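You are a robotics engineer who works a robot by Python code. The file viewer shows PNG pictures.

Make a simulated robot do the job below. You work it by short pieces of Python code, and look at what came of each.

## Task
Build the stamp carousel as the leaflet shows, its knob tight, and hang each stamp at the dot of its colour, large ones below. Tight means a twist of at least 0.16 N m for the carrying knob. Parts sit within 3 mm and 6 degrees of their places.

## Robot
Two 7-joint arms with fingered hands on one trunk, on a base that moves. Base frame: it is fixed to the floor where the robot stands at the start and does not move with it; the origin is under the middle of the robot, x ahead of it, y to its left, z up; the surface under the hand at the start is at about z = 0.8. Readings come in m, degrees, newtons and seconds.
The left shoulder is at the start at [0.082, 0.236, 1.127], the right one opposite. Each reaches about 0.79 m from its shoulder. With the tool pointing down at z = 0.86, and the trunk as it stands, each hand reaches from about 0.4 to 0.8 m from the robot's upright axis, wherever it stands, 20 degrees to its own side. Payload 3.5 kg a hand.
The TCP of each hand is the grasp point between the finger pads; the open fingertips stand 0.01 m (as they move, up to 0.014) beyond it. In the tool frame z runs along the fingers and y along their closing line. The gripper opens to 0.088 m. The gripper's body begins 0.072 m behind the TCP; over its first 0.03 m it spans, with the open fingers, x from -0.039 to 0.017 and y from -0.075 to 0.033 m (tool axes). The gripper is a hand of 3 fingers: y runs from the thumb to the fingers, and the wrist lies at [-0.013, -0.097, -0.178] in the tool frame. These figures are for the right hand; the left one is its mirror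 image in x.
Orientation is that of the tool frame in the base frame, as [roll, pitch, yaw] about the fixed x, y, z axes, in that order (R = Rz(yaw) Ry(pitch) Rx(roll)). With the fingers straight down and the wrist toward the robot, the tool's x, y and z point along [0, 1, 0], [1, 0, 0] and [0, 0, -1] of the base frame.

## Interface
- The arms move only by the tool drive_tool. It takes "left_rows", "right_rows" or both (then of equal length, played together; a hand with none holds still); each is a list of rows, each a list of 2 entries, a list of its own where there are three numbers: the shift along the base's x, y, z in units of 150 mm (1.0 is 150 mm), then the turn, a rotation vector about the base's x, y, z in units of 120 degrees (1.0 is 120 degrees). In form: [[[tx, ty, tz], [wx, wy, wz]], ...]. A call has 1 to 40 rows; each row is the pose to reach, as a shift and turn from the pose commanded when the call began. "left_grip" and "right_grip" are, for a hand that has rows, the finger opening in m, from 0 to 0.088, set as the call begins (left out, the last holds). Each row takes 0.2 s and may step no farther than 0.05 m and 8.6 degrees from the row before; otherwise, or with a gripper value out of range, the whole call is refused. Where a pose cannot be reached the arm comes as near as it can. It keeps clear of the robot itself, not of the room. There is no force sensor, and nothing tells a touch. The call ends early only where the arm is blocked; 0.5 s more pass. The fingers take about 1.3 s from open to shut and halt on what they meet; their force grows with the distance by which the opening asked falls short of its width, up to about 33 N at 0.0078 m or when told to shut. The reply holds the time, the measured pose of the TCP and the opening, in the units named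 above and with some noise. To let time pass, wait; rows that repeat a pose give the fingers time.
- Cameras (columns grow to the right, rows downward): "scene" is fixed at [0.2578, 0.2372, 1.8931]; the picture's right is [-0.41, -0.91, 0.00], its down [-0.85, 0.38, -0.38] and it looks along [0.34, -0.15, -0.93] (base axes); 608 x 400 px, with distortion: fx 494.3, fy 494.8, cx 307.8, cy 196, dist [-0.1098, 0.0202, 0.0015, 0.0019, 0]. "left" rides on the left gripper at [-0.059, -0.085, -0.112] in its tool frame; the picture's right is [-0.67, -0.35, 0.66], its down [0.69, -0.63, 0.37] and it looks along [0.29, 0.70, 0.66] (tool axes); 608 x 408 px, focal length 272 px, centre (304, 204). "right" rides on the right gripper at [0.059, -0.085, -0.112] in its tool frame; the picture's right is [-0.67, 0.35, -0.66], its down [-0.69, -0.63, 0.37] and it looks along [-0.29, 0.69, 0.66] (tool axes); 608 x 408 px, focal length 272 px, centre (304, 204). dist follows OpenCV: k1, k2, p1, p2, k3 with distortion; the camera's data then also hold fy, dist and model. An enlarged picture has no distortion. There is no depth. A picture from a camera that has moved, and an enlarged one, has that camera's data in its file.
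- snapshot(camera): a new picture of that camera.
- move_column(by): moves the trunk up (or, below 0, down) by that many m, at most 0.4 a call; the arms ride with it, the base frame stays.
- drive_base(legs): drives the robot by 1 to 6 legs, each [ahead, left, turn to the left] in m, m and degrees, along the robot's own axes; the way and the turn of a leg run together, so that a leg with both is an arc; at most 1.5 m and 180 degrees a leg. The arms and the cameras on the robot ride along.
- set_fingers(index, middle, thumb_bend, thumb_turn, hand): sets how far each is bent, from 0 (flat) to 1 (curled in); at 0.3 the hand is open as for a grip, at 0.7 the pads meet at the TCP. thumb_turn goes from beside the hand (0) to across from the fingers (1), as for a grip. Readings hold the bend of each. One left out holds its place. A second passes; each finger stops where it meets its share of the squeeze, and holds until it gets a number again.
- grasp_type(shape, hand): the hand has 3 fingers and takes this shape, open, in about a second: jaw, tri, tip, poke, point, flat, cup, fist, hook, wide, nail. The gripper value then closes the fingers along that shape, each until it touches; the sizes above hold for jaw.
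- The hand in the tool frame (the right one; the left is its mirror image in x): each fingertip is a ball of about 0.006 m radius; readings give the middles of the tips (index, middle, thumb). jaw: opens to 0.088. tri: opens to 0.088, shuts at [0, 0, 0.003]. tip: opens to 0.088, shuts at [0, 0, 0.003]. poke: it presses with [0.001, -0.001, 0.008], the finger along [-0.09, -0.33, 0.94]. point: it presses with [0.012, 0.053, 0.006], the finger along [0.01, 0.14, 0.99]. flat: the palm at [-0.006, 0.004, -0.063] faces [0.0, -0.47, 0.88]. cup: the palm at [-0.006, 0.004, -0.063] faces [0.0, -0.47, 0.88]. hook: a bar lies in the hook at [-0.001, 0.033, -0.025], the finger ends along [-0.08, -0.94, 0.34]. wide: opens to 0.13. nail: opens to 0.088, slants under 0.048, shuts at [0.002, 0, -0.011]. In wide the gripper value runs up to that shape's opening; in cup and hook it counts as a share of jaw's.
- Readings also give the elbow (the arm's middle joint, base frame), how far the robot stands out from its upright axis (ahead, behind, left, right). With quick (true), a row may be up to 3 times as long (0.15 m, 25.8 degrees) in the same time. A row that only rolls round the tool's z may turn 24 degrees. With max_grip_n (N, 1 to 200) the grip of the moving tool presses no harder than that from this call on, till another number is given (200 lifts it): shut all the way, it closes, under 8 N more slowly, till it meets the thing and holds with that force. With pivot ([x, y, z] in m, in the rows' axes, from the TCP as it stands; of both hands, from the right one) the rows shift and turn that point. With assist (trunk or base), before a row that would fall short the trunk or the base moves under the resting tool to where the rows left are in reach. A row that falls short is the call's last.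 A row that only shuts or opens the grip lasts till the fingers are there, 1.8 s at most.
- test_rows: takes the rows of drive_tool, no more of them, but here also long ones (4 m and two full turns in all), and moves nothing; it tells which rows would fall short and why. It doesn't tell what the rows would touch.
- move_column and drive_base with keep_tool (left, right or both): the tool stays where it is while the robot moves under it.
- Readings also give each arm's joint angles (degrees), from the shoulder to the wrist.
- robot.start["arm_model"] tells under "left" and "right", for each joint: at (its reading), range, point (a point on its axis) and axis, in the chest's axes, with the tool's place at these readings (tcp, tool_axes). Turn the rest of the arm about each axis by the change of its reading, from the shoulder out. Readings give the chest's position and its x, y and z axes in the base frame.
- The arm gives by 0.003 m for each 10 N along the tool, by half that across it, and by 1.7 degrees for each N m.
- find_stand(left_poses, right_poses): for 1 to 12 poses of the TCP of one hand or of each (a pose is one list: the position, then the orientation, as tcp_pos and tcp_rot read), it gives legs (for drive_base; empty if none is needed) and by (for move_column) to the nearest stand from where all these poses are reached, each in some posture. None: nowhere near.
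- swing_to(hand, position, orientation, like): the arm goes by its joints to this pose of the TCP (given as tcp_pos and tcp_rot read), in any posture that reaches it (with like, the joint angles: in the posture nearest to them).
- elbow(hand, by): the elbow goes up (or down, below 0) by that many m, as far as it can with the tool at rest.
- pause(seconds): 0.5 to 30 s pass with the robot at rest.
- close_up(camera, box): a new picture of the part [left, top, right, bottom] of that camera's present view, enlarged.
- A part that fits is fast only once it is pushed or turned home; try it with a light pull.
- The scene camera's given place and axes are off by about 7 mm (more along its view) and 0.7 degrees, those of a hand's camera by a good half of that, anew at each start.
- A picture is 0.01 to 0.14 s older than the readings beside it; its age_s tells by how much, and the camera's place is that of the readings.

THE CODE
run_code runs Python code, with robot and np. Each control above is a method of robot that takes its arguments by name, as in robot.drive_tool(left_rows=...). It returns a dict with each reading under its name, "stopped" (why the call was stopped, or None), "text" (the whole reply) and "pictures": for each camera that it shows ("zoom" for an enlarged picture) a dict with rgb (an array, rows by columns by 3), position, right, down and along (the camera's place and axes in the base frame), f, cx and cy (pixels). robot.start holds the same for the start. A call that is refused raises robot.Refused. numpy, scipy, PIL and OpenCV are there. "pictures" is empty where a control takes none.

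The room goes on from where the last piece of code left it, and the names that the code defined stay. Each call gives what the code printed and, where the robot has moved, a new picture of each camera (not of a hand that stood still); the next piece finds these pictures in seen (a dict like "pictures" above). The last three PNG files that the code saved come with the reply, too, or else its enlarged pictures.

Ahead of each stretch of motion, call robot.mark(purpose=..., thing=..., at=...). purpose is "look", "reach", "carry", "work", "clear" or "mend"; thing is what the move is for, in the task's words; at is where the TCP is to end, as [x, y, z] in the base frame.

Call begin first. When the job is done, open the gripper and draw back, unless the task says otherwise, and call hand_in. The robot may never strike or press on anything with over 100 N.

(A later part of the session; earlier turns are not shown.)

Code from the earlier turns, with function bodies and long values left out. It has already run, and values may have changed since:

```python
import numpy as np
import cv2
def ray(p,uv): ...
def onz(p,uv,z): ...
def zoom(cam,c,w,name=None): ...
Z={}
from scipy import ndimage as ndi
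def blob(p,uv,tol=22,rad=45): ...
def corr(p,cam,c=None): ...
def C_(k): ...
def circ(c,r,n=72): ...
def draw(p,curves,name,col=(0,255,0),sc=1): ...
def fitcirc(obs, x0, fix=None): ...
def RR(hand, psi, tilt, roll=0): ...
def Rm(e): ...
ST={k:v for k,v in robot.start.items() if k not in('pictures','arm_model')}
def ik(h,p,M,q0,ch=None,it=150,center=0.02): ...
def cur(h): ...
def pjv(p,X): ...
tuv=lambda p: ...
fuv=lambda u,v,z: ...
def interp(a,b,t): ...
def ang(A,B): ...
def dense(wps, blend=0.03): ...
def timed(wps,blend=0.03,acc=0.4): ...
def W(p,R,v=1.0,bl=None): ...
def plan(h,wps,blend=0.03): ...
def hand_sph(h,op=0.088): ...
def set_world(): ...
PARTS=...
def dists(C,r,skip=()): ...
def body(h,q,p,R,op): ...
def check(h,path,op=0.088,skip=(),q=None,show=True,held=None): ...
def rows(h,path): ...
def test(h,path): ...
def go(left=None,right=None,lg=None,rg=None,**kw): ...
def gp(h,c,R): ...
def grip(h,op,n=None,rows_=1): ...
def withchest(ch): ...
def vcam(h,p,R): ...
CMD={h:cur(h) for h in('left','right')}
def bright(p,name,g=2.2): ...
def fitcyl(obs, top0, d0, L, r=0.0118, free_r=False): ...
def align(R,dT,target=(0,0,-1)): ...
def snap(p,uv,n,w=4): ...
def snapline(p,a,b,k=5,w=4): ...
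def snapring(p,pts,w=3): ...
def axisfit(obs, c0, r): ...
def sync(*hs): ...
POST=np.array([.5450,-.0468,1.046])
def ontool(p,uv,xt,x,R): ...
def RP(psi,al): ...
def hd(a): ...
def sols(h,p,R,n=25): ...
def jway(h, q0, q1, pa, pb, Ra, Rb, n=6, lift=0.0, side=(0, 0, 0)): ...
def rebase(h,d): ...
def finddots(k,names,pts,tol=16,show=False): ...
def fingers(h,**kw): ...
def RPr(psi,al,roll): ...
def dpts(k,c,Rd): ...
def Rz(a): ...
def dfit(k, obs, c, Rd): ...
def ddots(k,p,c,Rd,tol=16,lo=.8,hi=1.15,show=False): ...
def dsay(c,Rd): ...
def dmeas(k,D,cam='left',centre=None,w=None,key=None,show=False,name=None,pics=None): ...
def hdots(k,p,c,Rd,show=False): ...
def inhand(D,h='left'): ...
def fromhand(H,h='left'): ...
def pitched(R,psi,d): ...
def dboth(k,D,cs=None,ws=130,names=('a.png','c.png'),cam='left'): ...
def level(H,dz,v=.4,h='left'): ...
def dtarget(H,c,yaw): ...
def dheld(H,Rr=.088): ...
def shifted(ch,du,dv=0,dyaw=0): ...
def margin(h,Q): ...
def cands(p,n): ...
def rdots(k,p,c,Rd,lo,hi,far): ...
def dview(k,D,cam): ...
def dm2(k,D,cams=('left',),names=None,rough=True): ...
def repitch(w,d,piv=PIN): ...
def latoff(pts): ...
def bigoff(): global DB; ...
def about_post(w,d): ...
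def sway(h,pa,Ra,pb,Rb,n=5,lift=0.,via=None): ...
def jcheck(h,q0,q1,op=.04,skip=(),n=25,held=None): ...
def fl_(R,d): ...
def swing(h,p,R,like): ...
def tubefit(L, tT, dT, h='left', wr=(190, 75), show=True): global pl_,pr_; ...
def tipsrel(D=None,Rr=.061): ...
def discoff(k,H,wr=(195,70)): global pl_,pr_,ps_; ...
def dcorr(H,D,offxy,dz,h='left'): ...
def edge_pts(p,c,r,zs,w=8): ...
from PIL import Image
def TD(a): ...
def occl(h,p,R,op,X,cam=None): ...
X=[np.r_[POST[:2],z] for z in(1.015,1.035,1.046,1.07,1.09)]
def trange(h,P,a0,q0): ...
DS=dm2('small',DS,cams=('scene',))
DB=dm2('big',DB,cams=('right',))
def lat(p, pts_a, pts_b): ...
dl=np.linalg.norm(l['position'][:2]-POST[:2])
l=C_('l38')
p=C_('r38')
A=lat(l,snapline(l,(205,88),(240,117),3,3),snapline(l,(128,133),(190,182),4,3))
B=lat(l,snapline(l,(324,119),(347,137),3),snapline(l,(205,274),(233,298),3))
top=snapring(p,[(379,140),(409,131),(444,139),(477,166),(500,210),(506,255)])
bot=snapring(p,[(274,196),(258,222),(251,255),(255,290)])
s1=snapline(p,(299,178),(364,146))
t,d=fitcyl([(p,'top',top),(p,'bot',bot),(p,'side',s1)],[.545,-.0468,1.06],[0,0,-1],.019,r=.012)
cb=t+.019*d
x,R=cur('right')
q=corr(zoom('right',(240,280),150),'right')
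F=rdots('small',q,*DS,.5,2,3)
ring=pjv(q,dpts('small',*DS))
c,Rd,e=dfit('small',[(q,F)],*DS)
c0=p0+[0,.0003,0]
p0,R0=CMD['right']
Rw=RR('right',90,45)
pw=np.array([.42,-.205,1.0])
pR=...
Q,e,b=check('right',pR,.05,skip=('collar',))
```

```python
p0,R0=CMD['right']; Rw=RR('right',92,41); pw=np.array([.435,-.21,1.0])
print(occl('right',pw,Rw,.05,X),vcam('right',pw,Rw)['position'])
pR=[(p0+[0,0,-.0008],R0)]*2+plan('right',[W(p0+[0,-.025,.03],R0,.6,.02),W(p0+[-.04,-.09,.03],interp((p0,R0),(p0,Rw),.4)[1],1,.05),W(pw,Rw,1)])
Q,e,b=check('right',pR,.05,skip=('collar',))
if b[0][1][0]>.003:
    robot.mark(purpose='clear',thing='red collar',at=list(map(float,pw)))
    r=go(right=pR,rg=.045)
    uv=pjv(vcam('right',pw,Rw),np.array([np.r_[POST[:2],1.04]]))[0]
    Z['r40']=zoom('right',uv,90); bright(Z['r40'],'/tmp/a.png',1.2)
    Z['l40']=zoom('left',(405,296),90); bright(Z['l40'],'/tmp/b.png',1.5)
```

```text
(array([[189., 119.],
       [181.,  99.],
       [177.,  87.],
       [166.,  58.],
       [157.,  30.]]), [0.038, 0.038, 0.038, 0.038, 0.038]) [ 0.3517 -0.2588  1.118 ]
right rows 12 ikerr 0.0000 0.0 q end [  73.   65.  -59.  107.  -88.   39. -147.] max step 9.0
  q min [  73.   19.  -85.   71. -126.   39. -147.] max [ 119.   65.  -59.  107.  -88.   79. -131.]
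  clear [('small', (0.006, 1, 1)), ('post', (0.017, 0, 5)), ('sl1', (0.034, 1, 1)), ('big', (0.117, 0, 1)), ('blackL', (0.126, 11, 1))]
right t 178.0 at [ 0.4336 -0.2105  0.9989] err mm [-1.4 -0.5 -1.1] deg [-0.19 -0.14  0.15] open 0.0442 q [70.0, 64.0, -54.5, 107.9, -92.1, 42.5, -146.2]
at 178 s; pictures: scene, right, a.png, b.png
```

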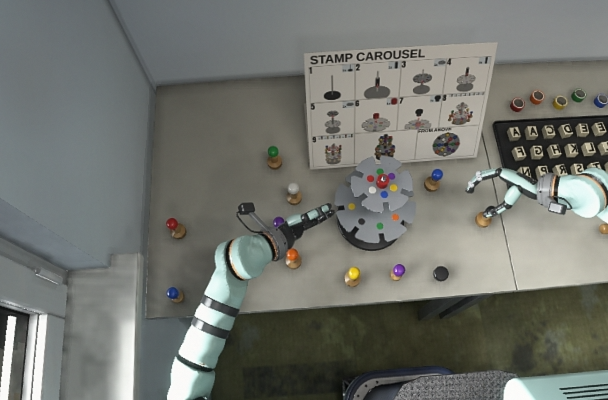

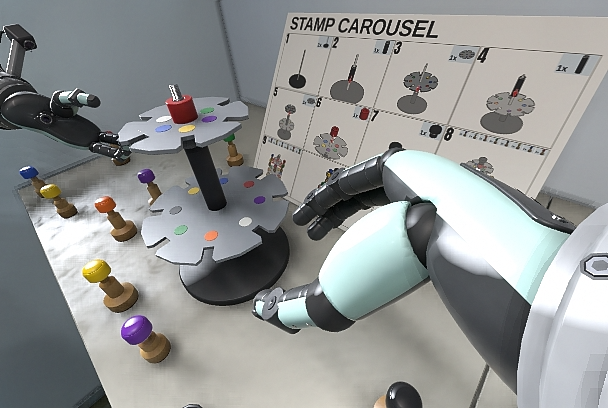

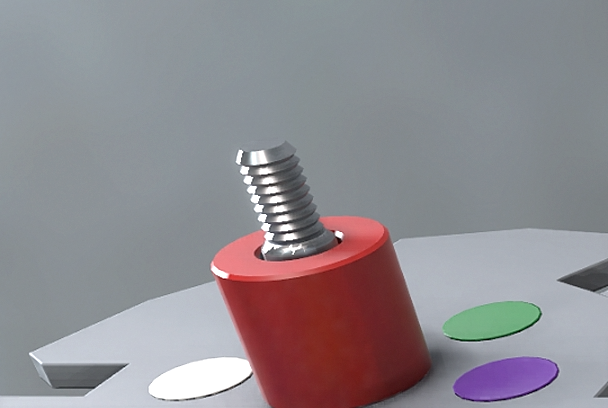

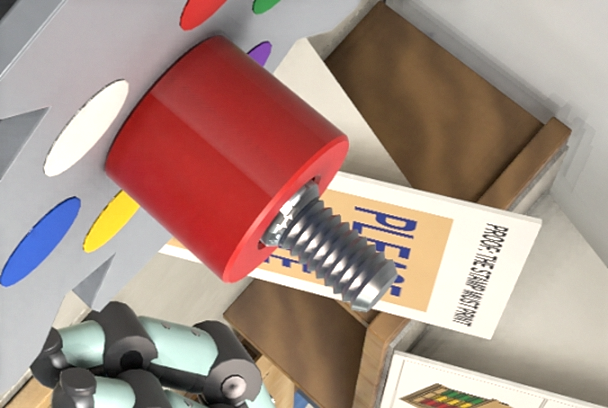

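```python
Z['s_edge']=zoom('scene',(575,225),100); bright(Z['s_edge'],'/tmp/a.png',1.2)
S=corr(robot.snapshot(camera='scene')['pictures']['scene'],'scene')
print(onz(S,(604,230),.81),tuv(onz(S,(604,230),.81)))
print(list(Z.keys()))
import glob; print(len(glob.glob('/tmp/*.png')), [f for f in glob.glob('*.png')][:20])
Image.fromarray(robot.start['pictures']['scene']['rgb']).resize((1216,800),Image.LANCZOS).save('/tmp/b.png')
Image.fromarray(robot.start['pictures']['right']['rgb']).resize((1216,816),Image.LANCZOS).save('/tmp/c.png')
```

```text
[ 0.2811 -0.5476  0.81  ] [ 0.4515 -0.4184  0.81  ]
['s_sl1', 's_sl2', 'r_post', 'l_sl1', 'l_sl2', 'r_sl1', 's_big', 'l_big', 'r_big', 's_small', 'l_small', 'r_small', 's_post', 'r_base', 'l_base', 'r_orange', 'r_green', 'l_yS', 'l_gw', 'l_po', 'l_red', 'l_leaf', 'l1_post', 'l1_small', 'l1_top', 's1_leafL', 'r1_leafL', 'r1_leafR', 's1_leafR', 's0_full', 'l0_full', 'r0_full', 'l2_leaf', 'r2_leaf', 'l2_small', 'l2_sl', 'l2_sl2', 'l3_behind', 'l3_sl2', 'l4', 'l5', 's5', 'r6', 'l6', 'r6_leaf', 'l6_leaf', 'r6_discs', 'r7', 'l7', 'r8', 'l8', 'r9', 'l10_big', 'l10_small', 'l10_h', 'l10_h2', 'r10', 'l11', 'r11', 'l12', 'r12', 'l13', 'r13', 'l13d', 'l14', 'r14', 'r15', 'r16', 'r17', 'l18', 'r18', 's18', 's19', 'l19', 'r19', 'r20', 'r21', 'r22', 's22', 'l22', 's23', 'r23', 'r24', 'r25', 'r26', 's26', 'l26', 'r27', 'l28', 'l28_leaf', 'l29', 'r30', 'l30', 's30', 'r31', 'r33_col', 'r33_knob', 's33', 's_col', 's_knob', 'l34', 'r34', 'r35', 'r36', 'l37', 'r37', 'l38', 'r38', 'l39', 'r39', 'r40', 'l40', 's_edge']
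6 ['a.png', 'c.png', 'b.png']
at 178 s; pictures: a.png, b.png, c.png
```

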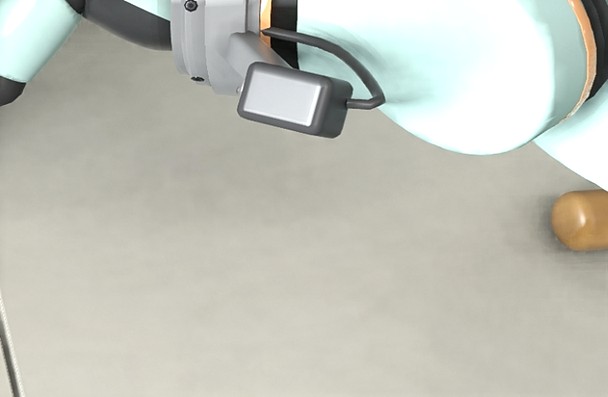

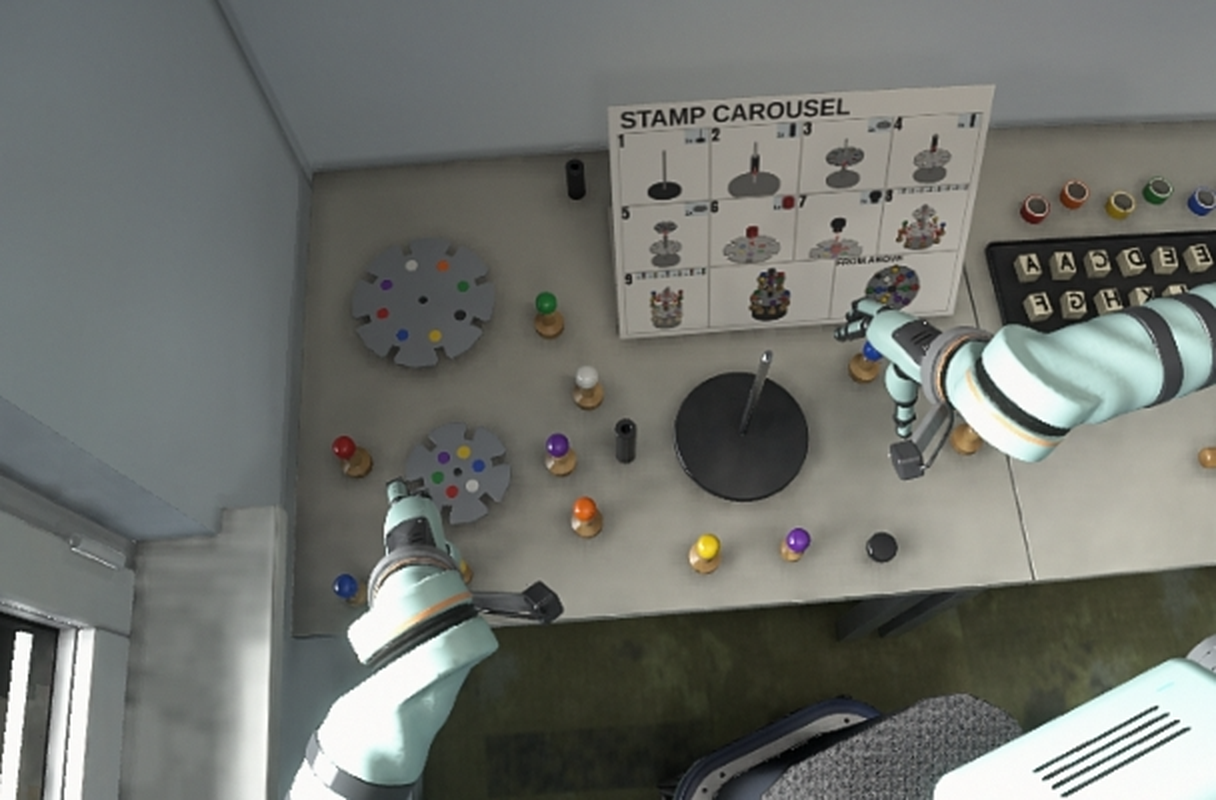

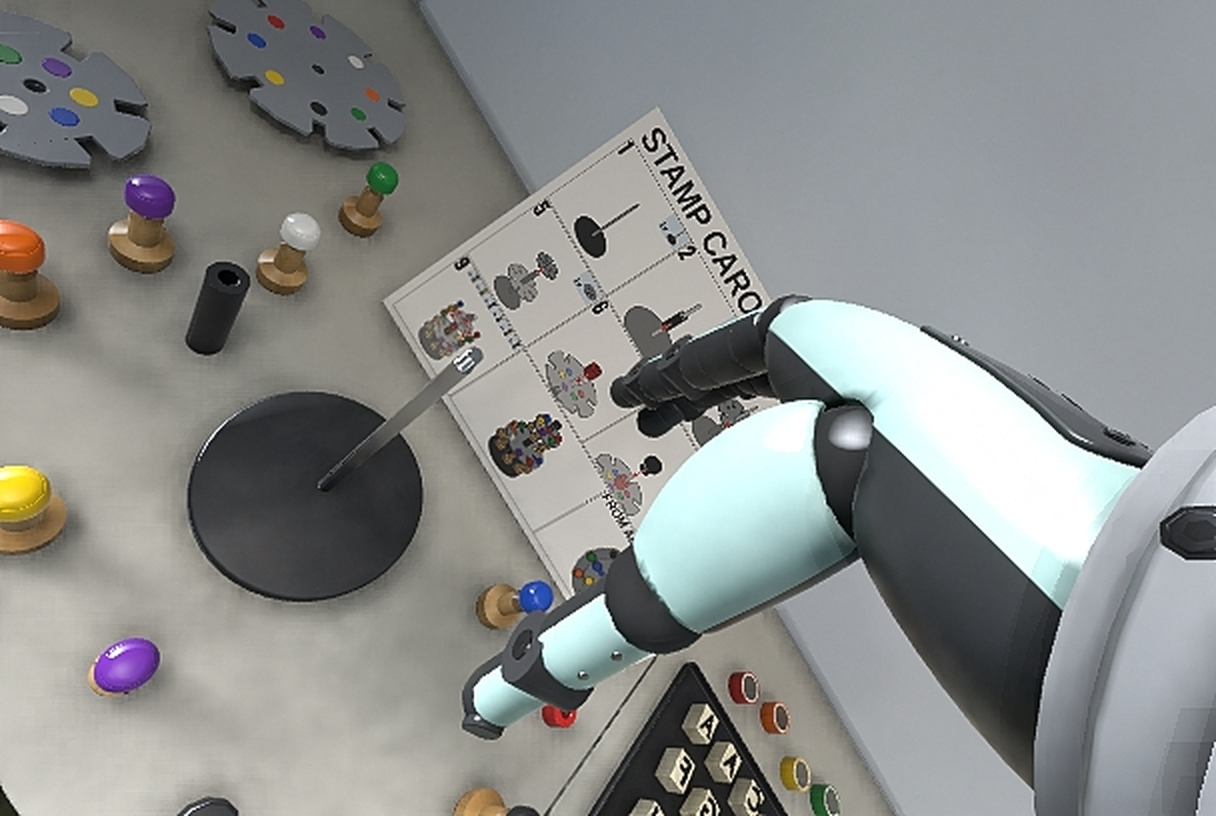

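```python
PARTS['tool']=(.27,-.57,.8,.83,.04); set_world()
pl,Rl=CMD['left']; q0=np.array(ST['left_joint angles'])
for a in(-100,-85,-70):
    Rk=TD(a); pk=gp('left',[.3556,-.1263,.8255],Rk); pa=pk+[0,0,.075]
    q1=ik('left',pa,Rk,[102,45,-108,118,-138,31,-139])[0]; print(a,np.round(q1))
    wp=jway('left',q0,q1,pl,pa,Rl,Rk,n=7,lift=.03,side=(-.03,0,0))
    pL=plan('left',wp[:-1]+[W(pa,Rk,1,.03),W(pk+[0,0,.03],Rk,.7,.01),W(pk,Rk,.4)])
    check('left',pL,.055,skip=('knob',)); test('left',pL); jcheck('left',q0,q1)
```

```text
-100 [ 118.   47. -115.  118.  -95.   19. -171.]
left rows 27 ikerr 0.0000 0.0 q end [ 105.   43. -113.  113. -118.   20. -158.] max step 19.0
  q min [  21.   43. -113.  109. -118.   20. -171.] max [112.  70.  -8. 129. -78.  60. -77.]
  clear [('small', (0.011, 4, 0)), ('table', (0.018, 26, 1)), ('sill', (0.038, 0, 18)), ('purpleS', (0.042, 26, 12)), ('purpleS_f', (0.049, 26, 2))]
every row is in reach
  swing clear [('small', (-0.022, 9, 11)), ('sl1', (0.01, 6, 6)), ('post', (0.017, 6, 6)), ('collar', (0.02, 9, 11))]
-85 [ 114.   49. -109.  123. -129.   32. -134.]
left rows 26 ikerr 0.0000 0.0 q end [  81.   46.  -85.  118. -142.   52. -157.] max step 5.0
  q min [  21.   46.  -85.  109. -142.   51. -161.] max [ 84.  71.  -9. 132. -78.  61. -77.]
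  clear [('table', (0.018, 25, 1)), ('small', (0.022, 4, 0)), ('sill', (0.038, 1, 18)), ('purpleS', (0.044, 25, 12)), ('purpleS_f', (0.054, 25, 2))]
every row is in reach
  swing clear [('small', (-0.016, 10, 11)), ('sl1', (0.013, 6, 3)), ('post', (0.02, 6, 3)), ('collar', (0.025, 9, 11))]
-70 [ 108.   48. -101.  126. -143.   52. -121.]
left rows 25 ikerr 0.0000 0.0 q end [  82.   45.  -87.  121. -157.   63. -137.] max step 5.0
  q min [  21.   45.  -87.  109. -157.   52. -141.] max [ 86.  73.  -9. 135. -78.  69. -77.]
  clear [('table', (0.018, 24, 1)), ('small', (0.033, 3, 0)), ('sill', (0.037, 2, 18)), ('purpleS', (0.048, 24, 12)), ('big', (0.06, 2, 4))]
every row is in reach
  swing clear [('small', (-0.005, 10, 11)), ('sl1', (0.02, 6, 3)), ('post', (0.027, 6, 3)), ('big', (0.037, 10, 4))]
at 178 s; pictures: scene
```

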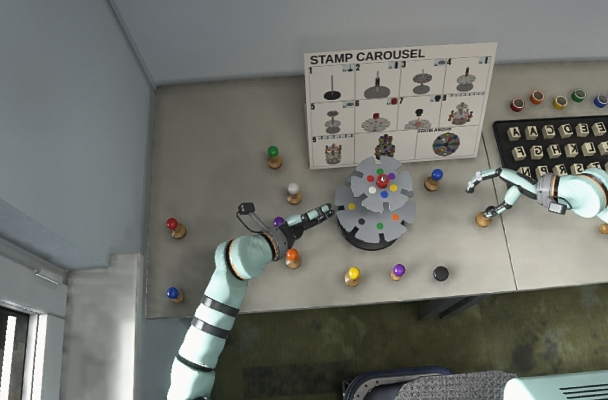

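```python
a=-78; Rk=TD(a); pk=gp('left',[.3556,-.1263,.8255],Rk); pa=pk+[0,0,.075]
q1=ik('left',pa,Rk,[102,45,-108,118,-138,31,-139])[0]
wp=jway('left',q0,q1,pl,pa,Rl,Rk,n=7,lift=.03,side=(-.03,0,0))
pL=plan('left',wp[:-1]+[W(pa,Rk,1,.03),W(pk+[0,0,.03],Rk,.7,.01),W(pk,Rk,.4)])
Q,e,b=check('left',pL,.06,skip=('knob',))
if b[0][1][0]>.01:
    robot.mark(purpose='reach',thing='black knob',at=list(map(float,pk)))
    r=go(left=pL,lg=.058)
    Z['l41']=zoom('left',(314,258),170); bright(Z['l41'],'/tmp/a.png',2.2)
```

```text
left rows 26 ikerr 0.0000 0.0 q end [  81.   46.  -86.  120. -150.   57. -147.] max step 4.0
  q min [  21.   46.  -86.  109. -150.   52. -151.] max [ 85.  72.  -9. 134. -78.  64. -77.]
  clear [('table', (0.018, 25, 1)), ('small', (0.029, 3, 0)), ('sill', (0.037, 2, 18)), ('purpleS', (0.046, 25, 12)), ('purpleS_f', (0.056, 25, 2))]
left t 183.6 at [ 0.3519 -0.1278  0.8278] err mm [-2.2 -1.2 -0.7] deg [-0.02  0.1   0.1 ] open 0.0557 q [77.4, 45.8, -81.1, 121.3, -151.2, 61.5, -150.4]
at 184 s; pictures: scene, left, a.png
```

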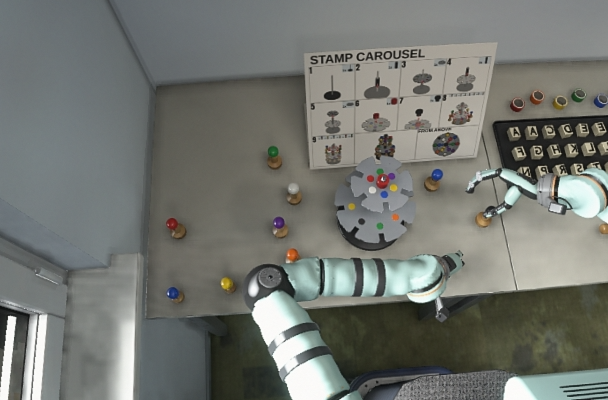

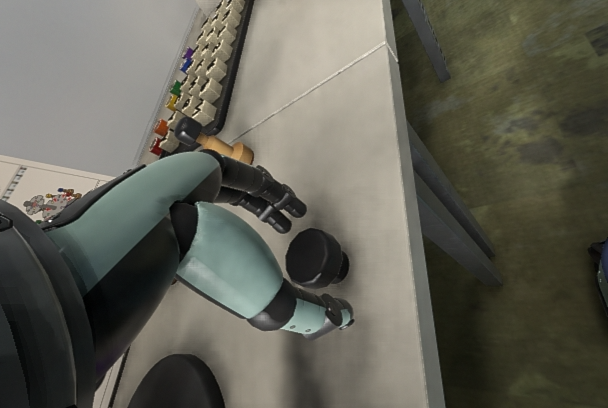

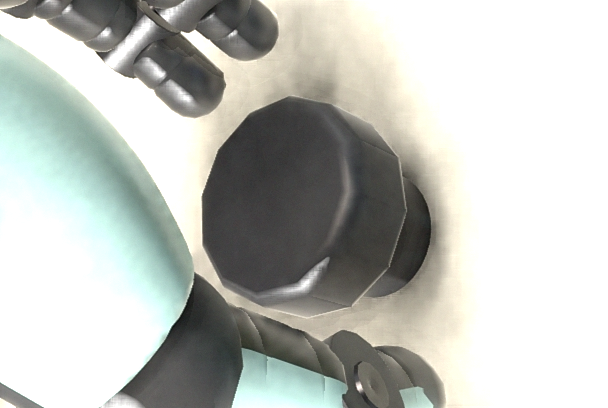

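```python
l=C_('l41')
vb=[(371,125),(399,157),(406,210),(390,266),(351,307),(307,318)]   # lower corners of the head
vt=[(291,97),(251,112),(220,150),(203,198),(203,246),(224,287)]   # far upper corners
nb=snapring(l,[(412,182),(426,205),(431,232),(422,265),(400,289),(375,297)])
print('neck',fitcirc([(l,nb)],[.3556,-.1263,.80,.011],fix=[2]))
for z in(.816,.818,.82): print('low',fitcirc([(l,vb)],[.3556,-.1263,z,.0168],fix=[2]))
for z in(.829,.831,.833): print('up',fitcirc([(l,vt)],[.3556,-.1263,z,.0168],fix=[2]))
x,R=cur('left'); print((np.array([.3556,-.1263,.8255])-x)@R, ST['left_fingertips'])
```

```text
neck (array([ 0.3566, -0.1261,  0.8   ,  0.0109]), array([ 0.  , -0.01, -0.  ,  0.01, -0.  ,  0.  ]))
low (array([ 0.3566, -0.126 ,  0.816 ,  0.0166]), array([-0.06,  0.14, -0.11,  0.04, -0.02,  0.02]))
low (array([ 0.3554, -0.1249,  0.818 ,  0.0164]), array([-0.06,  0.13, -0.11,  0.04, -0.02,  0.02]))
low (array([ 0.3541, -0.1238,  0.82  ,  0.0161]), array([-0.06,  0.13, -0.11,  0.04, -0.02,  0.02]))
up (array([ 0.3555, -0.1251,  0.829 ,  0.0161]), array([-0.11,  0.21, -0.07, -0.1 ,  0.05,  0.02]))
up (array([ 0.3541, -0.1238,  0.831 ,  0.0159]), array([-0.11,  0.21, -0.07, -0.1 ,  0.05,  0.02]))
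up (array([ 0.3527, -0.1226,  0.833 ,  0.0156]), array([-0.11,  0.21, -0.07, -0.1 ,  0.05,  0.02]))
[ 0.0039 -0.0007  0.0023] [[-0.0049, 0.0348, 0.0033], [0.0104, 0.0339, 0.0026], [-0.0004, -0.0361, 0.0024]]
at 184 s; pictures: none, as the robot has not moved
```

```python
p0,R0=CMD['left']; p1=p0+R0@[.003,-.0005,.002]
r=go(left=[(p1,R0)],lg=.045,max_grip_n=14)
grip('left',0.0,14)
Z['l42']=zoom('left',(314,258),130); bright(Z['l42'],'/tmp/a.png',2.2)
```

```text
left t 184.3 at [ 0.3554 -0.1258  0.8277] err mm [-1.6 -0.3  1.2] deg [-0.04  0.2   0.2 ] open 0.0472 q [77.1, 46.1, -81.2, 120.7, -150.7, 60.6, -151.0]
left t 185.7 at [ 0.3554 -0.1259  0.8278] err mm [-1.6 -0.4  1.3] deg [-0.02  0.1   0.2 ] open 0.0279 q [77.1, 46.1, -81.2, 120.7, -150.7, 60.6, -151.0]
[[-0.0058, 0.0189, 0.0039], [0.0094, 0.0172, 0.0033], [0.0, -0.0223, 0.0025]] [0.59, 0.6, 0.56, 1.0]
at 186 s; pictures: scene, left, a.png
```

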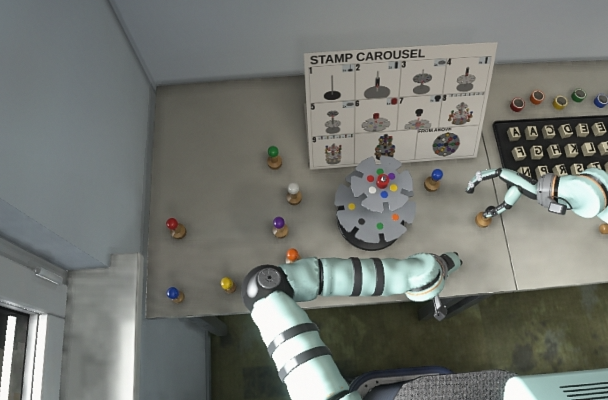

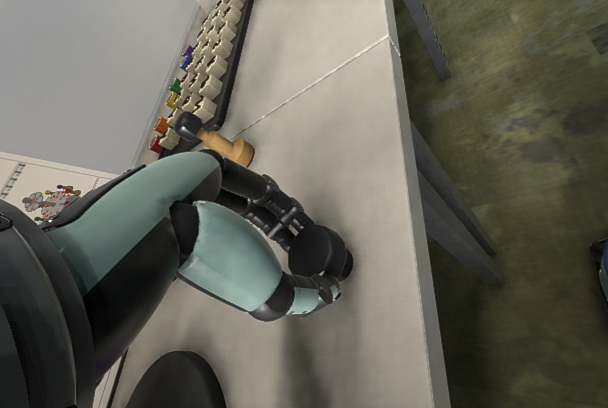

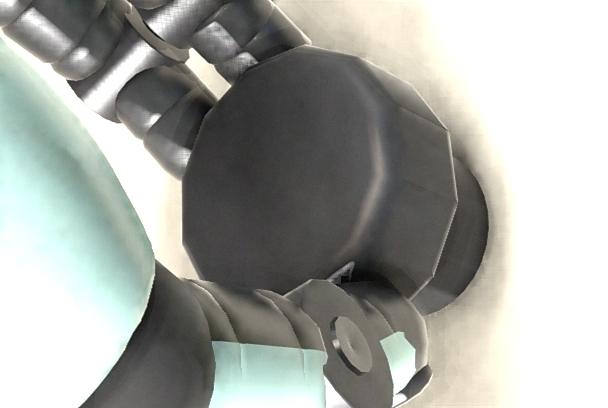

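```python
def knobfit(l,vb,vt,nb,x0):
    obs=[(l,('ring',.0135,.0166),vb),(l,('ring',.002,.0162),vt),(l,('ring',.0295,.011),nb)]
    t,d=fitcyl(obs,x0,[0,0,-1],.0295); return t,d
l=C_('l42')
vb=[(409,84),(447,131),(457,201),(434,275)]; vt=[(304,44),(247,70),(207,115),(184,177),(184,245)]
nb=snapring(l,[(464,167),(481,196),(488,232),(479,272),(458,300),(437,312)])
t,d=knobfit(l,vb,vt,nb,[.3566,-.1261,.83]); x,R=cur('left'); KB=(t+.0295*d-x)@R; dK=d@R; print(t,d,KB,dK)
del PARTS['knob']; set_world()
p0,R0=CMD['left']
for a1 in(70,90,110):
    R1=align(TD(a1),dK); ph=np.r_[POST[:2],1.054]-R1@KB
    mids=[W(p0+[0,0,.03],R0,.5,.015),W(p0+[0.01,0.005,.13],TD(-60),1,.05),W(p0+[.07,.03,.25],TD(-10),1,.05),W(ph+[-.02,-.01,.015],TD(a1-25),1,.03),W(ph,R1,1)]
    pL=plan('left',mids); check('left',pL,.028,held=(np.array([KB-.015*dK]),np.array([.018])))
    tw=[(np.r_[POST[:2],1.04]-align(TD(a),dK)@KB,align(TD(a),dK)) for a in np.arange(a1,-80,-15)]
    path=pL[::-1][::2][::-1]+tw; print(len(path),len(pL[::2]))
    print(robot.test_rows(left_rows=rows('left',path))['text'][:500])
```

```text
rms mm 0.07 max 0.2
[ 0.3544 -0.1249  0.8307] [ 0.0066  0.0053 -1.    ] [-0.0005 -0.0013  0.0266] [ 0.0093 -0.0038  0.9999]
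left rows 22 ikerr 0.0000 0.0 q end [ 130.   36. -109.   71. -125.  137.  -92.] max step 7.0
  q min [  79.   36. -109.   71. -149.   60. -151.] max [ 130.   53.  -76.  128. -125.  137.  -92.]
  clear [('post', (0.005, 21, 26)), ('table', (0.006, 0, 26)), ('collar', (0.017, 21, 26)), ('small', (0.036, 21, 26)), ('purpleS', (0.049, 0, 12))]
21 11
left hand would fall short: row 21 (row 21: joint 7 at its end (1 is at the shoulder); short by 0.0 m and 10.0 degrees; another posture of the arm reaches the last pose; with assist the robot looks for a place from which the rows are in reach)
left fingertips at the last pose, as now bent (base frame): [[0.55, -0.067, 1.064], [0.562, -0.059, 1.063], [0.537, -0.028, 1.064]]
left rows 25 ikerr 0.0000 0.0 q end [ 130.   29. -118.   58. -119.  146.  -90.] max step 7.0
  q min [  79.   29. -118.   58. -149.   60. -151.] max [ 132.   53.  -76.  128. -119.  146.  -90.]
  clear [('post', (0.005, 24, 26)), ('table', (0.005, 0, 26)), ('collar', (0.017, 24, 26)), ('small', (0.036, 24, 26)), ('purpleS', (0.049, 0, 12))]
25 13
left hand would fall short: row 24, 25 (row 24: joint 7 at its end (1 is at the shoulder); short by 0.0 m and 5.0 degrees; another posture of the arm reaches the last pose; with assist the robot looks for a place from which the rows are in reach)
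left fingertips at the last pose, as now bent (base frame): [[0.546, -0.068, 1.064], [0.56, -0.062, 1.063], [0.54, -0.027, 1.064]]
left rows 27 ikerr 0.0000 0.0 q end [ 130.   22. -130.   43. -113.  159.  -92.] max step 7.0
  q min [  79.   22. -130.   43. -149.   60. -151.] max [ 133.   53.  -76.  128. -113.  159.  -90.]
  clear [('post', (0.005, 26, 26)), ('table', (0.006, 0, 26)), ('collar', (0.017, 26, 26)), ('small', (0.036, 26, 26)), ('purpleS', (0.049, 0, 12))]
27 14
left hand would fall short: row 13, 16, 17, 18, 19, 20, 21, 22, 23, 24, 25, 26 (row 13: joint 7 at its end (1 is at the shoulder); short by 0.01 m and 200.0 degrees; another posture of the arm reaches the last pose; with assist the robot looks for a place from which the rows are in reach)
left fingertips at the last pose, as now bent (base frame): [[0.548, -0.067, 1.064], [0.561, -0.06, 1.063], [0.538, -0.027, 1.064]]
at 186 s; pictures: scene
```

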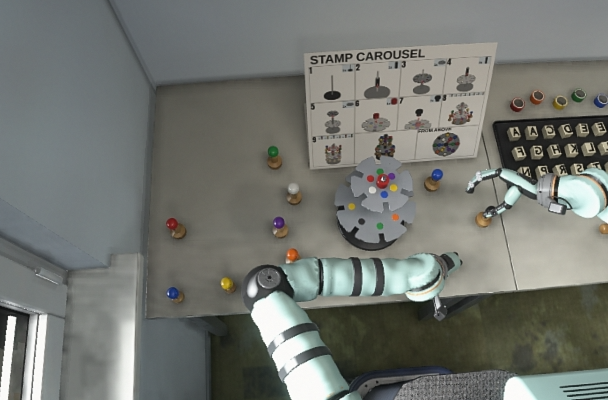

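```python
a1=80; p0,R0=CMD['left']
R1=align(TD(a1),dK); ph=np.r_[POST[:2],1.054]-R1@KB
mids=[W(p0+[0,0,.03],R0,.5,.015),W(p0+[0.01,0.005,.13],TD(-55),1,.05),W(p0+[.07,.03,.25],TD(-5),1,.05),W(ph+[-.02,-.01,.015],TD(a1-25),1,.03),W(ph,R1,1)]
pL=plan('left',mids); Q,e,b=check('left',pL,.028,held=(np.array([KB-.015*dK]),np.array([.018])))
robot.mark(purpose='carry',thing='black knob',at=list(map(float,ph+[0,0,-.01])))
r=go(left=pL)
uv=pjv(vcam('right',*cur('right')),np.array([np.r_[POST[:2],1.054]]))[0]; UVK=uv
Z['r43']=zoom('right',uv,90); bright(Z['r43'],'/tmp/a.png',1.4)
Z['l43']=zoom('left',(335,262),150); bright(Z['l43'],'/tmp/b.png',2.0)
```

```text
left rows 23 ikerr 0.0000 0.0 q end [ 130.   33. -113.   65. -122.  141.  -91.] max step 8.0
  q min [  79.   33. -113.   65. -149.   60. -151.] max [ 131.   51.  -76.  129. -122.  141.  -91.]
  clear [('post', (0.005, 22, 26)), ('table', (0.006, 0, 26)), ('collar', (0.017, 22, 26)), ('small', (0.036, 22, 26)), ('purpleS', (0.05, 0, 12))]
left t 191.4 at [ 0.5435 -0.0456  1.08  ] err mm [-0.9 -0.1 -0.6] deg [ 0.17 -0.1  -0.2 ] open 0.025 q [129.0, 33.8, -109.1, 66.0, -128.2, 145.5, -92.5]
at 191 s; pictures: scene, left, a.png, b.png
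```

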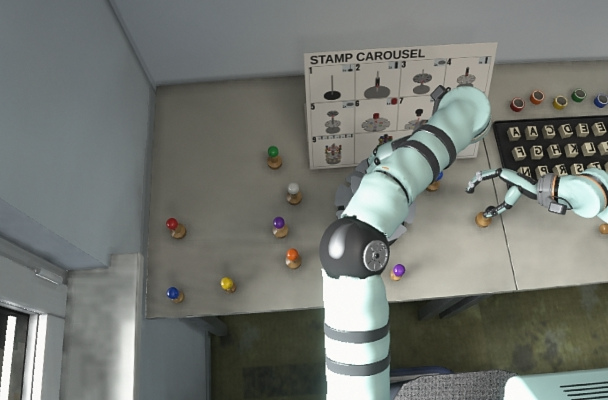

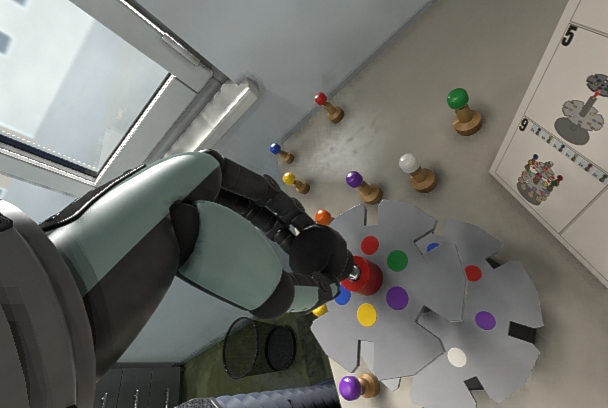

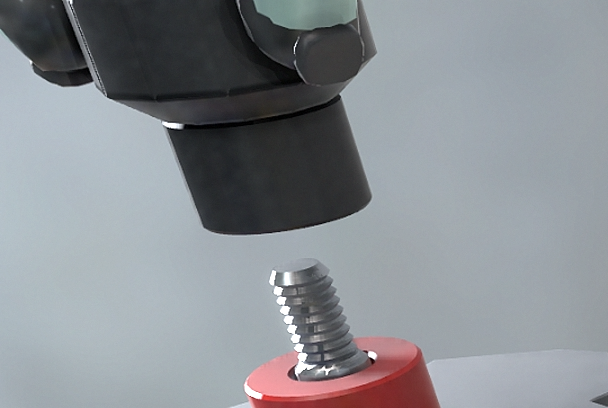

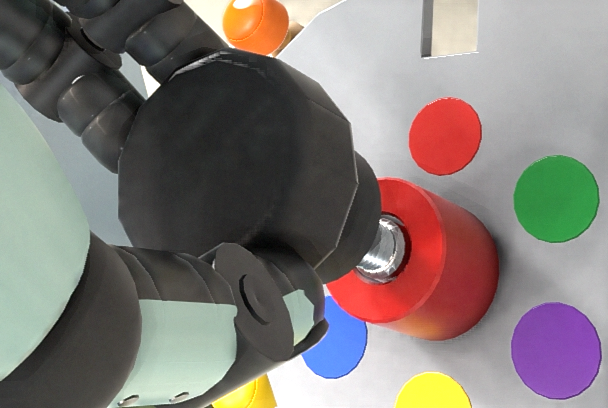

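```python
p=C_('r43'); l=C_('l43')
dr=np.linalg.norm(p['position'][:2]-POST[:2])
sa=snapline(p,(170,140),(201,220)); sb=snapline(p,(346,110),(369,188))
N=lat(p,sa,sb); T=lat(p,[(269.5,283)],[(328,268)]); Cc=lat(p,[(247,388)],[(419,346)])
print('neck',N,'r',N[1]*dr); print('tip',T[:2],'off ccw mm',(N[0]-T[0])*dr*1000,(N[0]-Cc[0])*dr*1000,'az',np.degrees(T[0]))
def zat(p,uv,d): o,v=ray(p,uv); return o[2]+v[2]/np.linalg.norm(v[:2])*d
print('z neck bottom',zat(p,(205,229),dr),zat(p,(371,197),dr),'tip',zat(p,(299,265),dr))
vb=[(310,82),(350,123),(358,184),(338,249)]; vt=[(223,50),(173,75),(139,112),(119,165),(119,224)]
nb=snapring(l,[(364,160),(376,182),(382,212),(376,243),(360,266),(342,279)])
t,d=knobfit(l,vb,vt,nb,[.545,-.0468,1.083]); x,R=cur('left'); KB=(t+.0295*d-x)@R; dK=d@R; kb=t+.0295*d; print('knob bottom',kb,d,KB,dK)
Dl=dm2('small',DS,cams=('left',)); print('off',kb-Dl[0])
print('left bearing off ccw mm',(np.arctan2(*(kb-l['position'])[[1,0]])-np.arctan2(*ray(l,(381,250))[1][[1,0]]))*np.linalg.norm(l['position'][:2]-POST[:2])*1000,np.degrees(np.arctan2(*ray(l,(381,250))[1][[1,0]])))
draw(l,[circ(Dl[0],.012),circ(Dl[0]+[0,0,.019],.012),circ(Dl[0]+[0,0,.02],.005),circ(kb,.011)],'/tmp/a.png')
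```

```text
neck (np.float64(0.8342195589405812), np.float64(0.037413563329132093), array([-0.4 , -0.22,  0.04,  0.21,  0.38, -0.34, -0.21,  0.  ,  0.18,  0.37])) r 0.010722964963181734
tip (np.float64(0.840335231058937), np.float64(0.013541633324559599)) off ccw mm -1.752790486020738 -1.5825339637246711 az 48.14766211582794
z neck bottom 1.053727174150675 1.0537606918955387 tip 1.047297061988359
rms mm 0.21 max 0.7
knob bottom [ 0.5463 -0.0477  1.0544] [-0.0259  0.0185 -0.9995] [-0.0029 -0.0018  0.0257] [0.0393 0.0067 0.9992]
[4] res 0.02 centre [ 0.5444 -0.047   1.0134] yaw -77.4 normal [ 0.0057 -0.0006  1.    ] tilt 0.33
off [ 0.0019 -0.0008  0.041 ]
left bearing off ccw mm -1.7766240164272413 114.64313880842263
at 191 s; pictures: a.png
```

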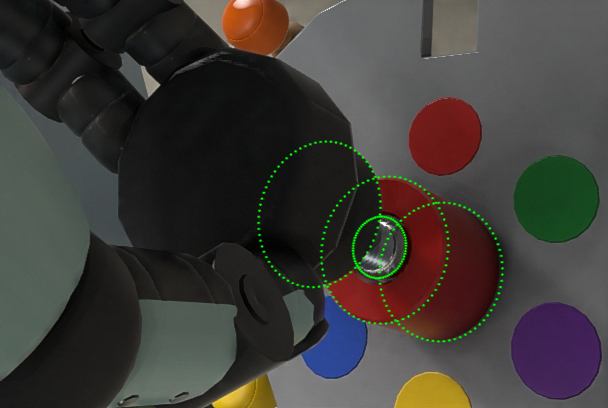

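```python
p0,R0=CMD['left']; x,R=cur('left')
dK=np.array([-.018,.012,-1.])@R; dK/=np.linalg.norm(dK); R1=align(R0,dK); b0=p0+R0@KB; b1=b0+[-.00185,.0006,0]
pL=plan('left',[W(b1+[0,0,-.002]-R1@KB,R1,.15,.001),W(b1+[0,0,-.0105]-R1@KB,R1,.08)],.002); print(len(pL))
r=go(left=pL)
Z['r44']=zoom('right',UVK+[3,8],90); bright(Z['r44'],'/tmp/a.png',1.4)
Z['l44']=zoom('left',(335,262),150); bright(Z['l44'],'/tmp/b.png',2.0)
```

```text
5
left t 192.6 at [ 0.5409 -0.0441  1.0696] err mm [-1.2  0.5 -0.4] deg [ 0.16 -0.19 -0.1 ] open 0.025 q [127.5, 35.2, -106.9, 69.5, -129.0, 143.9, -87.7]
at 193 s; pictures: scene, left, a.png, b.png
```

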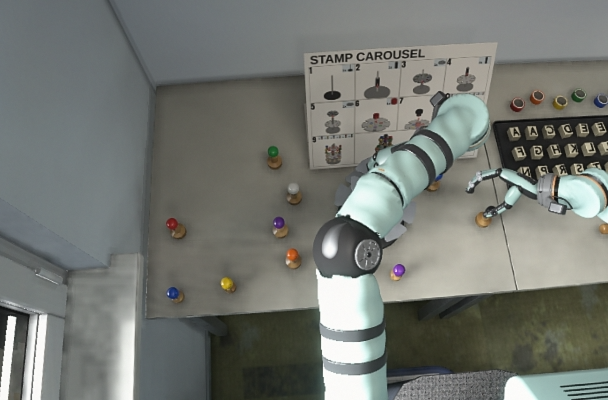

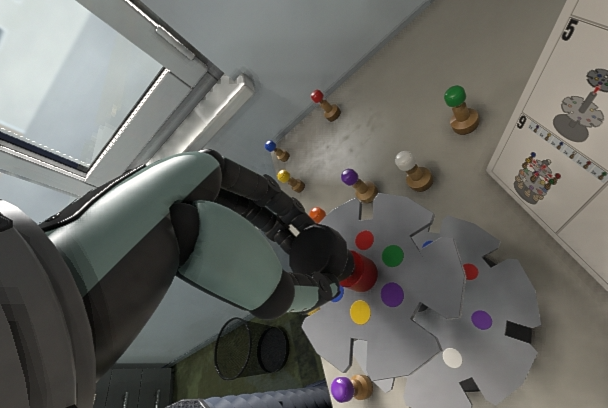

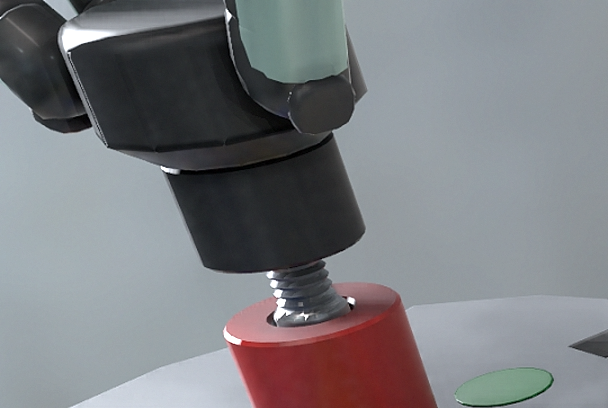

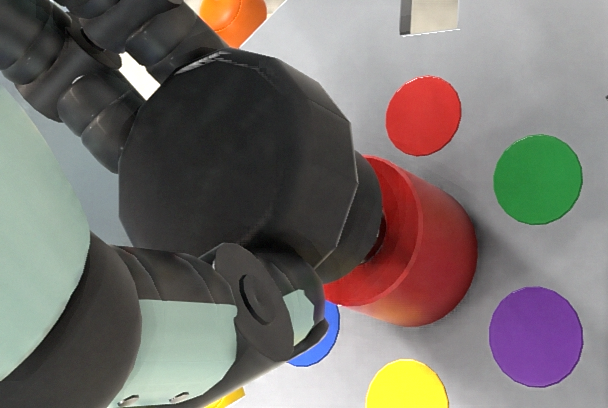

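```python
def kgap(key=None,name='/tmp/a.png',z0=None):
    p=zoom('right',UVK+[4,12],90)
    if key: Z[key]=p
    bright(p,name,1.4); p=corr(p,'right'); im=p['rgb'].astype(float); g=cv2.GaussianBlur(im.sum(2)/3,(3,3),0)
    # scan along the knob's near generators for the dark neck's lower edge and the red collar's silhouette
    red=(im[...,0]>1.6*im[...,1]+10)&(im[...,0]>60); lab,n=ndi.label(red); red=lab==(np.bincount(lab.ravel())[1:].argmax()+1)
    az=np.arctan2(*(POST[:2]-p['position'][:2])[::-1]); out=[]
    for th in(-50,-40,40,50):
        zs=np.arange(1.052,1.030,-.00005); P=np.c_[np.tile(POST[:2]+.011*hd(np.degrees(az)+180+th)[:2],(len(zs),1)),zs]; uv=pjv(p,P)
        v=ndi.map_coordinates(im[...,0],[uv[:,1]-.5,uv[:,0]-.5],order=1); i=np.argmax(v>75); out.append(zs[i])
    print('knob bottom z',np.round(out,4),'mean %.5f'%np.mean(out)); return np.mean(out)
kgap('r44b')
p0,R0=CMD['left']
r=go(left=plan('left',[W(p0+[0.0003,-0.0002,-.0035],R0,.05)]))
kgap('r45'); Z['l45']=zoom('left',(335,262),150); bright(Z['l45'],'/tmp/b.png',2.0)
```

```text
knob bottom z [1.0424 1.0426 1.0437 1.0444] mean 1.04330
left t 193.9 at [ 0.5421 -0.0445  1.0673] err mm [-0.3  0.3  0.8] deg [ 0.16 -0.19 -0.1 ] open 0.0255 q [127.1, 35.1, -106.8, 69.3, -129.0, 143.6, -87.5]
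knob bottom z [1.0396 1.0396 1.0401 1.0402] mean 1.03990
at 194 s; pictures: scene, a.png, b.png
```

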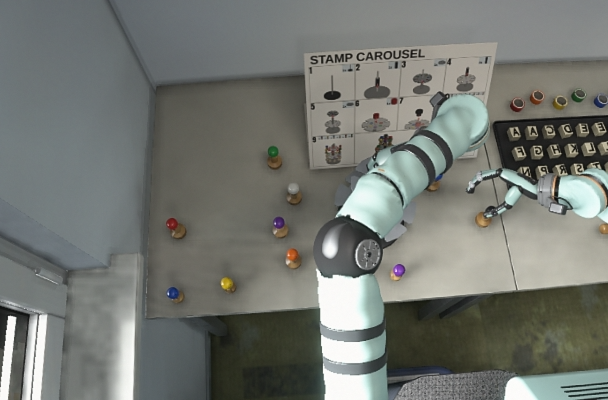

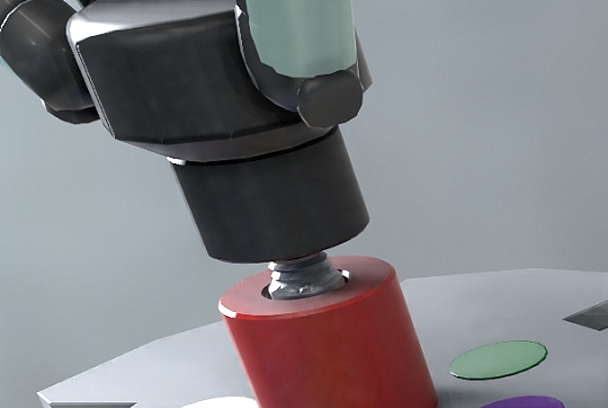

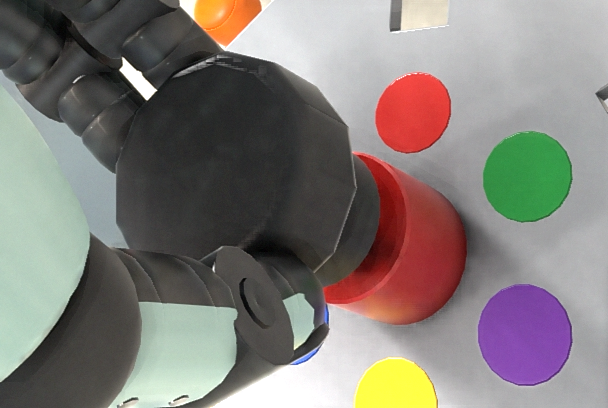

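```python
p0,R0=CMD['left']
r=go(left=plan('left',[W(p0+[0,0,-.002],R0,.05)]))
kgap('r46'); Z['l46']=zoom('left',(335,262),150); bright(Z['l46'],'/tmp/b.png',2.0)
```

```text
left t 194.6 at [ 0.5417 -0.0443  1.0671] err mm [-0.7  0.5  2.6] deg [ 0.14 -0.29 -0.3 ] open 0.0241 q [127.0, 35.1, -106.8, 69.3, -129.0, 143.6, -87.3]
knob bottom z [1.0397 1.0397 1.0401 1.0403] mean 1.03996
at 195 s; pictures: scene, a.png, b.png
```

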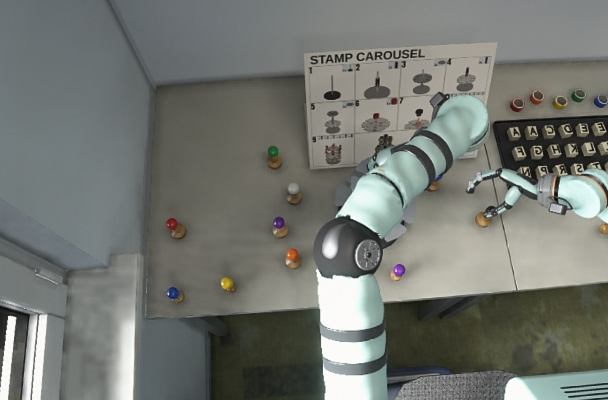

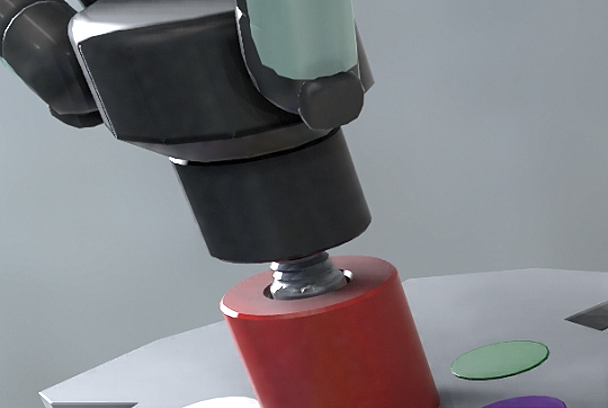

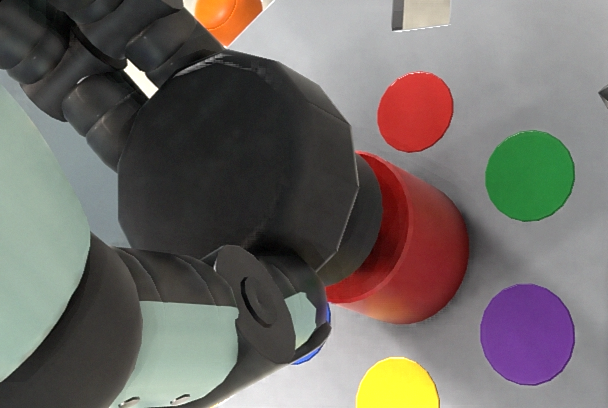

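```python
def twist(h,c,deg,dz=0.,step=8.):
    p0,R0=CMD[h]; n=int(np.ceil(abs(deg)/step)); s=np.r_[.4,.8,np.ones(n-2),.8,.4] if n>3 else np.ones(n); s=np.cumsum(s)/s.sum()
    return [(np.r_[c[:2],p0[2]]+Rz(deg*t)@np.r_[p0[:2]-c[:2],0]+[0,0,dz*t],Rz(deg*t)@R0) for t in s]
def aof(h): y=CMD[h][1][:,1]; return np.degrees(np.arctan2(y[1],y[0]))
p0,R0=CMD['left']; KC=p0+R0@KB; print(KC,aof('left'))
pL=twist('left',KC,-125,.0005); check('left',pL,.028,skip=('post','collar')); test('left',pL)
robot.mark(purpose='work',thing='black knob',at=list(map(float,pL[-1][0])))
r=go(left=pL)
kgap('r47'); Z['l47']=zoom('left',(335,262),150); bright(Z['l47'],'/tmp/b.png',2.0)
DS=dm2('small',DS,cams=('left',)); DB=dm2('big',DB,cams=('right',)); kgap()
```

```text
[ 0.5457 -0.0473  1.039 ] 80.00229634672488
left rows 18 ikerr 0.0000 0.0 q end [ 114.   69.  -90.  102. -106.   63. -159.] max step 9.0
  q min [ 114.   36. -107.   70. -129.   63. -159.] max [ 128.   69.  -90.  106. -106.  140.  -88.]
  clear [('small', (0.04, 9, 1)), ('sl1', (0.063, 0, 1)), ('big', (0.151, 0, 1)), ('sl2', (0.179, 9, 1)), ('lwall', (0.191, 17, 18))]
every row is in reach
left t 198.6 at [ 0.5469 -0.0458  1.0667] err mm [-2.7  0.2  1.7] deg [-0.11  0.4  -0.01] open 0.0232 q [110.8, 69.4, -83.8, 103.2, -108.8, 67.4, -159.7]
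knob bottom z [1.039  1.039  1.0391 1.0392] mean 1.03911
too few dots [[]]
too few dots [[]]
[0] res 23.24 centre [ 0.5527 -0.0563  0.9892] yaw -78.7 normal [0.479  0.6384 0.6024] tilt 52.96
[5] res 2.12 centre [ 0.5456 -0.0461  0.9006] yaw -106.9 normal [-0.0031  0.002   1.    ] tilt 0.21
knob bottom z [1.039  1.039  1.0391 1.0392] mean 1.03909
at 199 s; pictures: scene, left, b.png, a.png
```

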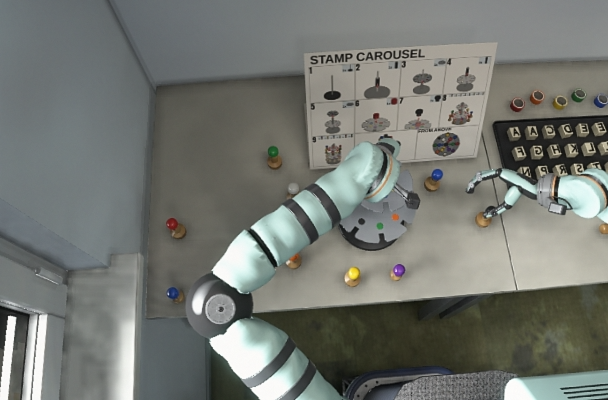

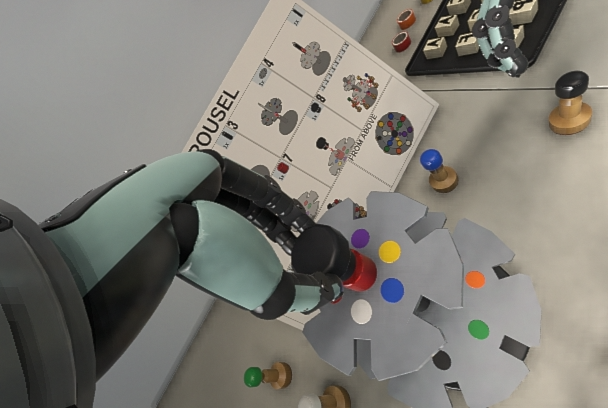

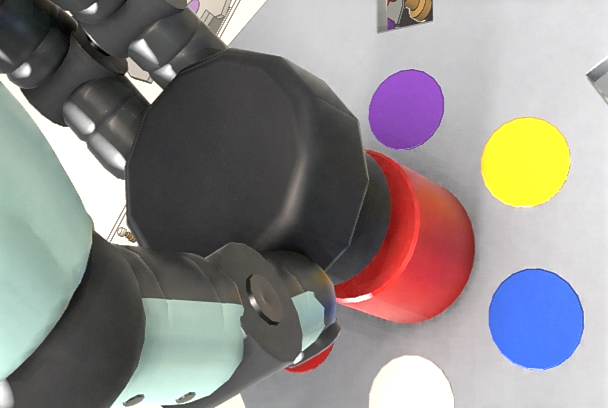

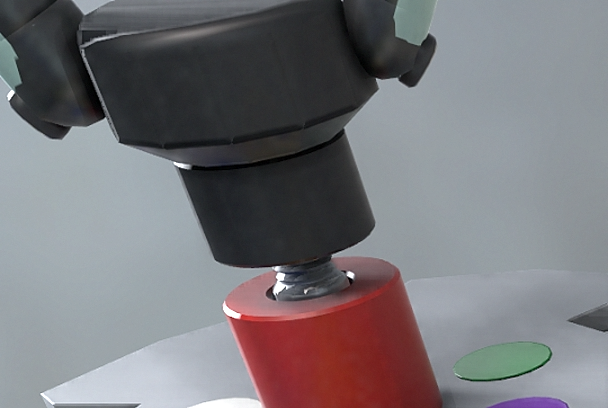

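```python
DS=(np.r_[POST[:2],1.0145],Rz(-77.5))
p0,R0=CMD['left']
r=go(left=[(p0+[-.0005,0,.0005],R0)],lg=.048)
z=kgap('r48'); Z['l48']=zoom('left',(335,262),150); bright(Z['l48'],'/tmp/b.png',2.0)
```

```text
left t 200.7 at [ 0.5481 -0.0462  1.0666] err mm [-1.  -0.2  1.1] deg [-0.18  0.33 -0.01] open 0.0466 q [110.8, 69.5, -83.7, 103.5, -109.0, 67.3, -159.5]
knob bottom z [1.0394 1.0394 1.0397 1.0399] mean 1.03961
at 201 s; pictures: scene, left, a.png, b.png
```

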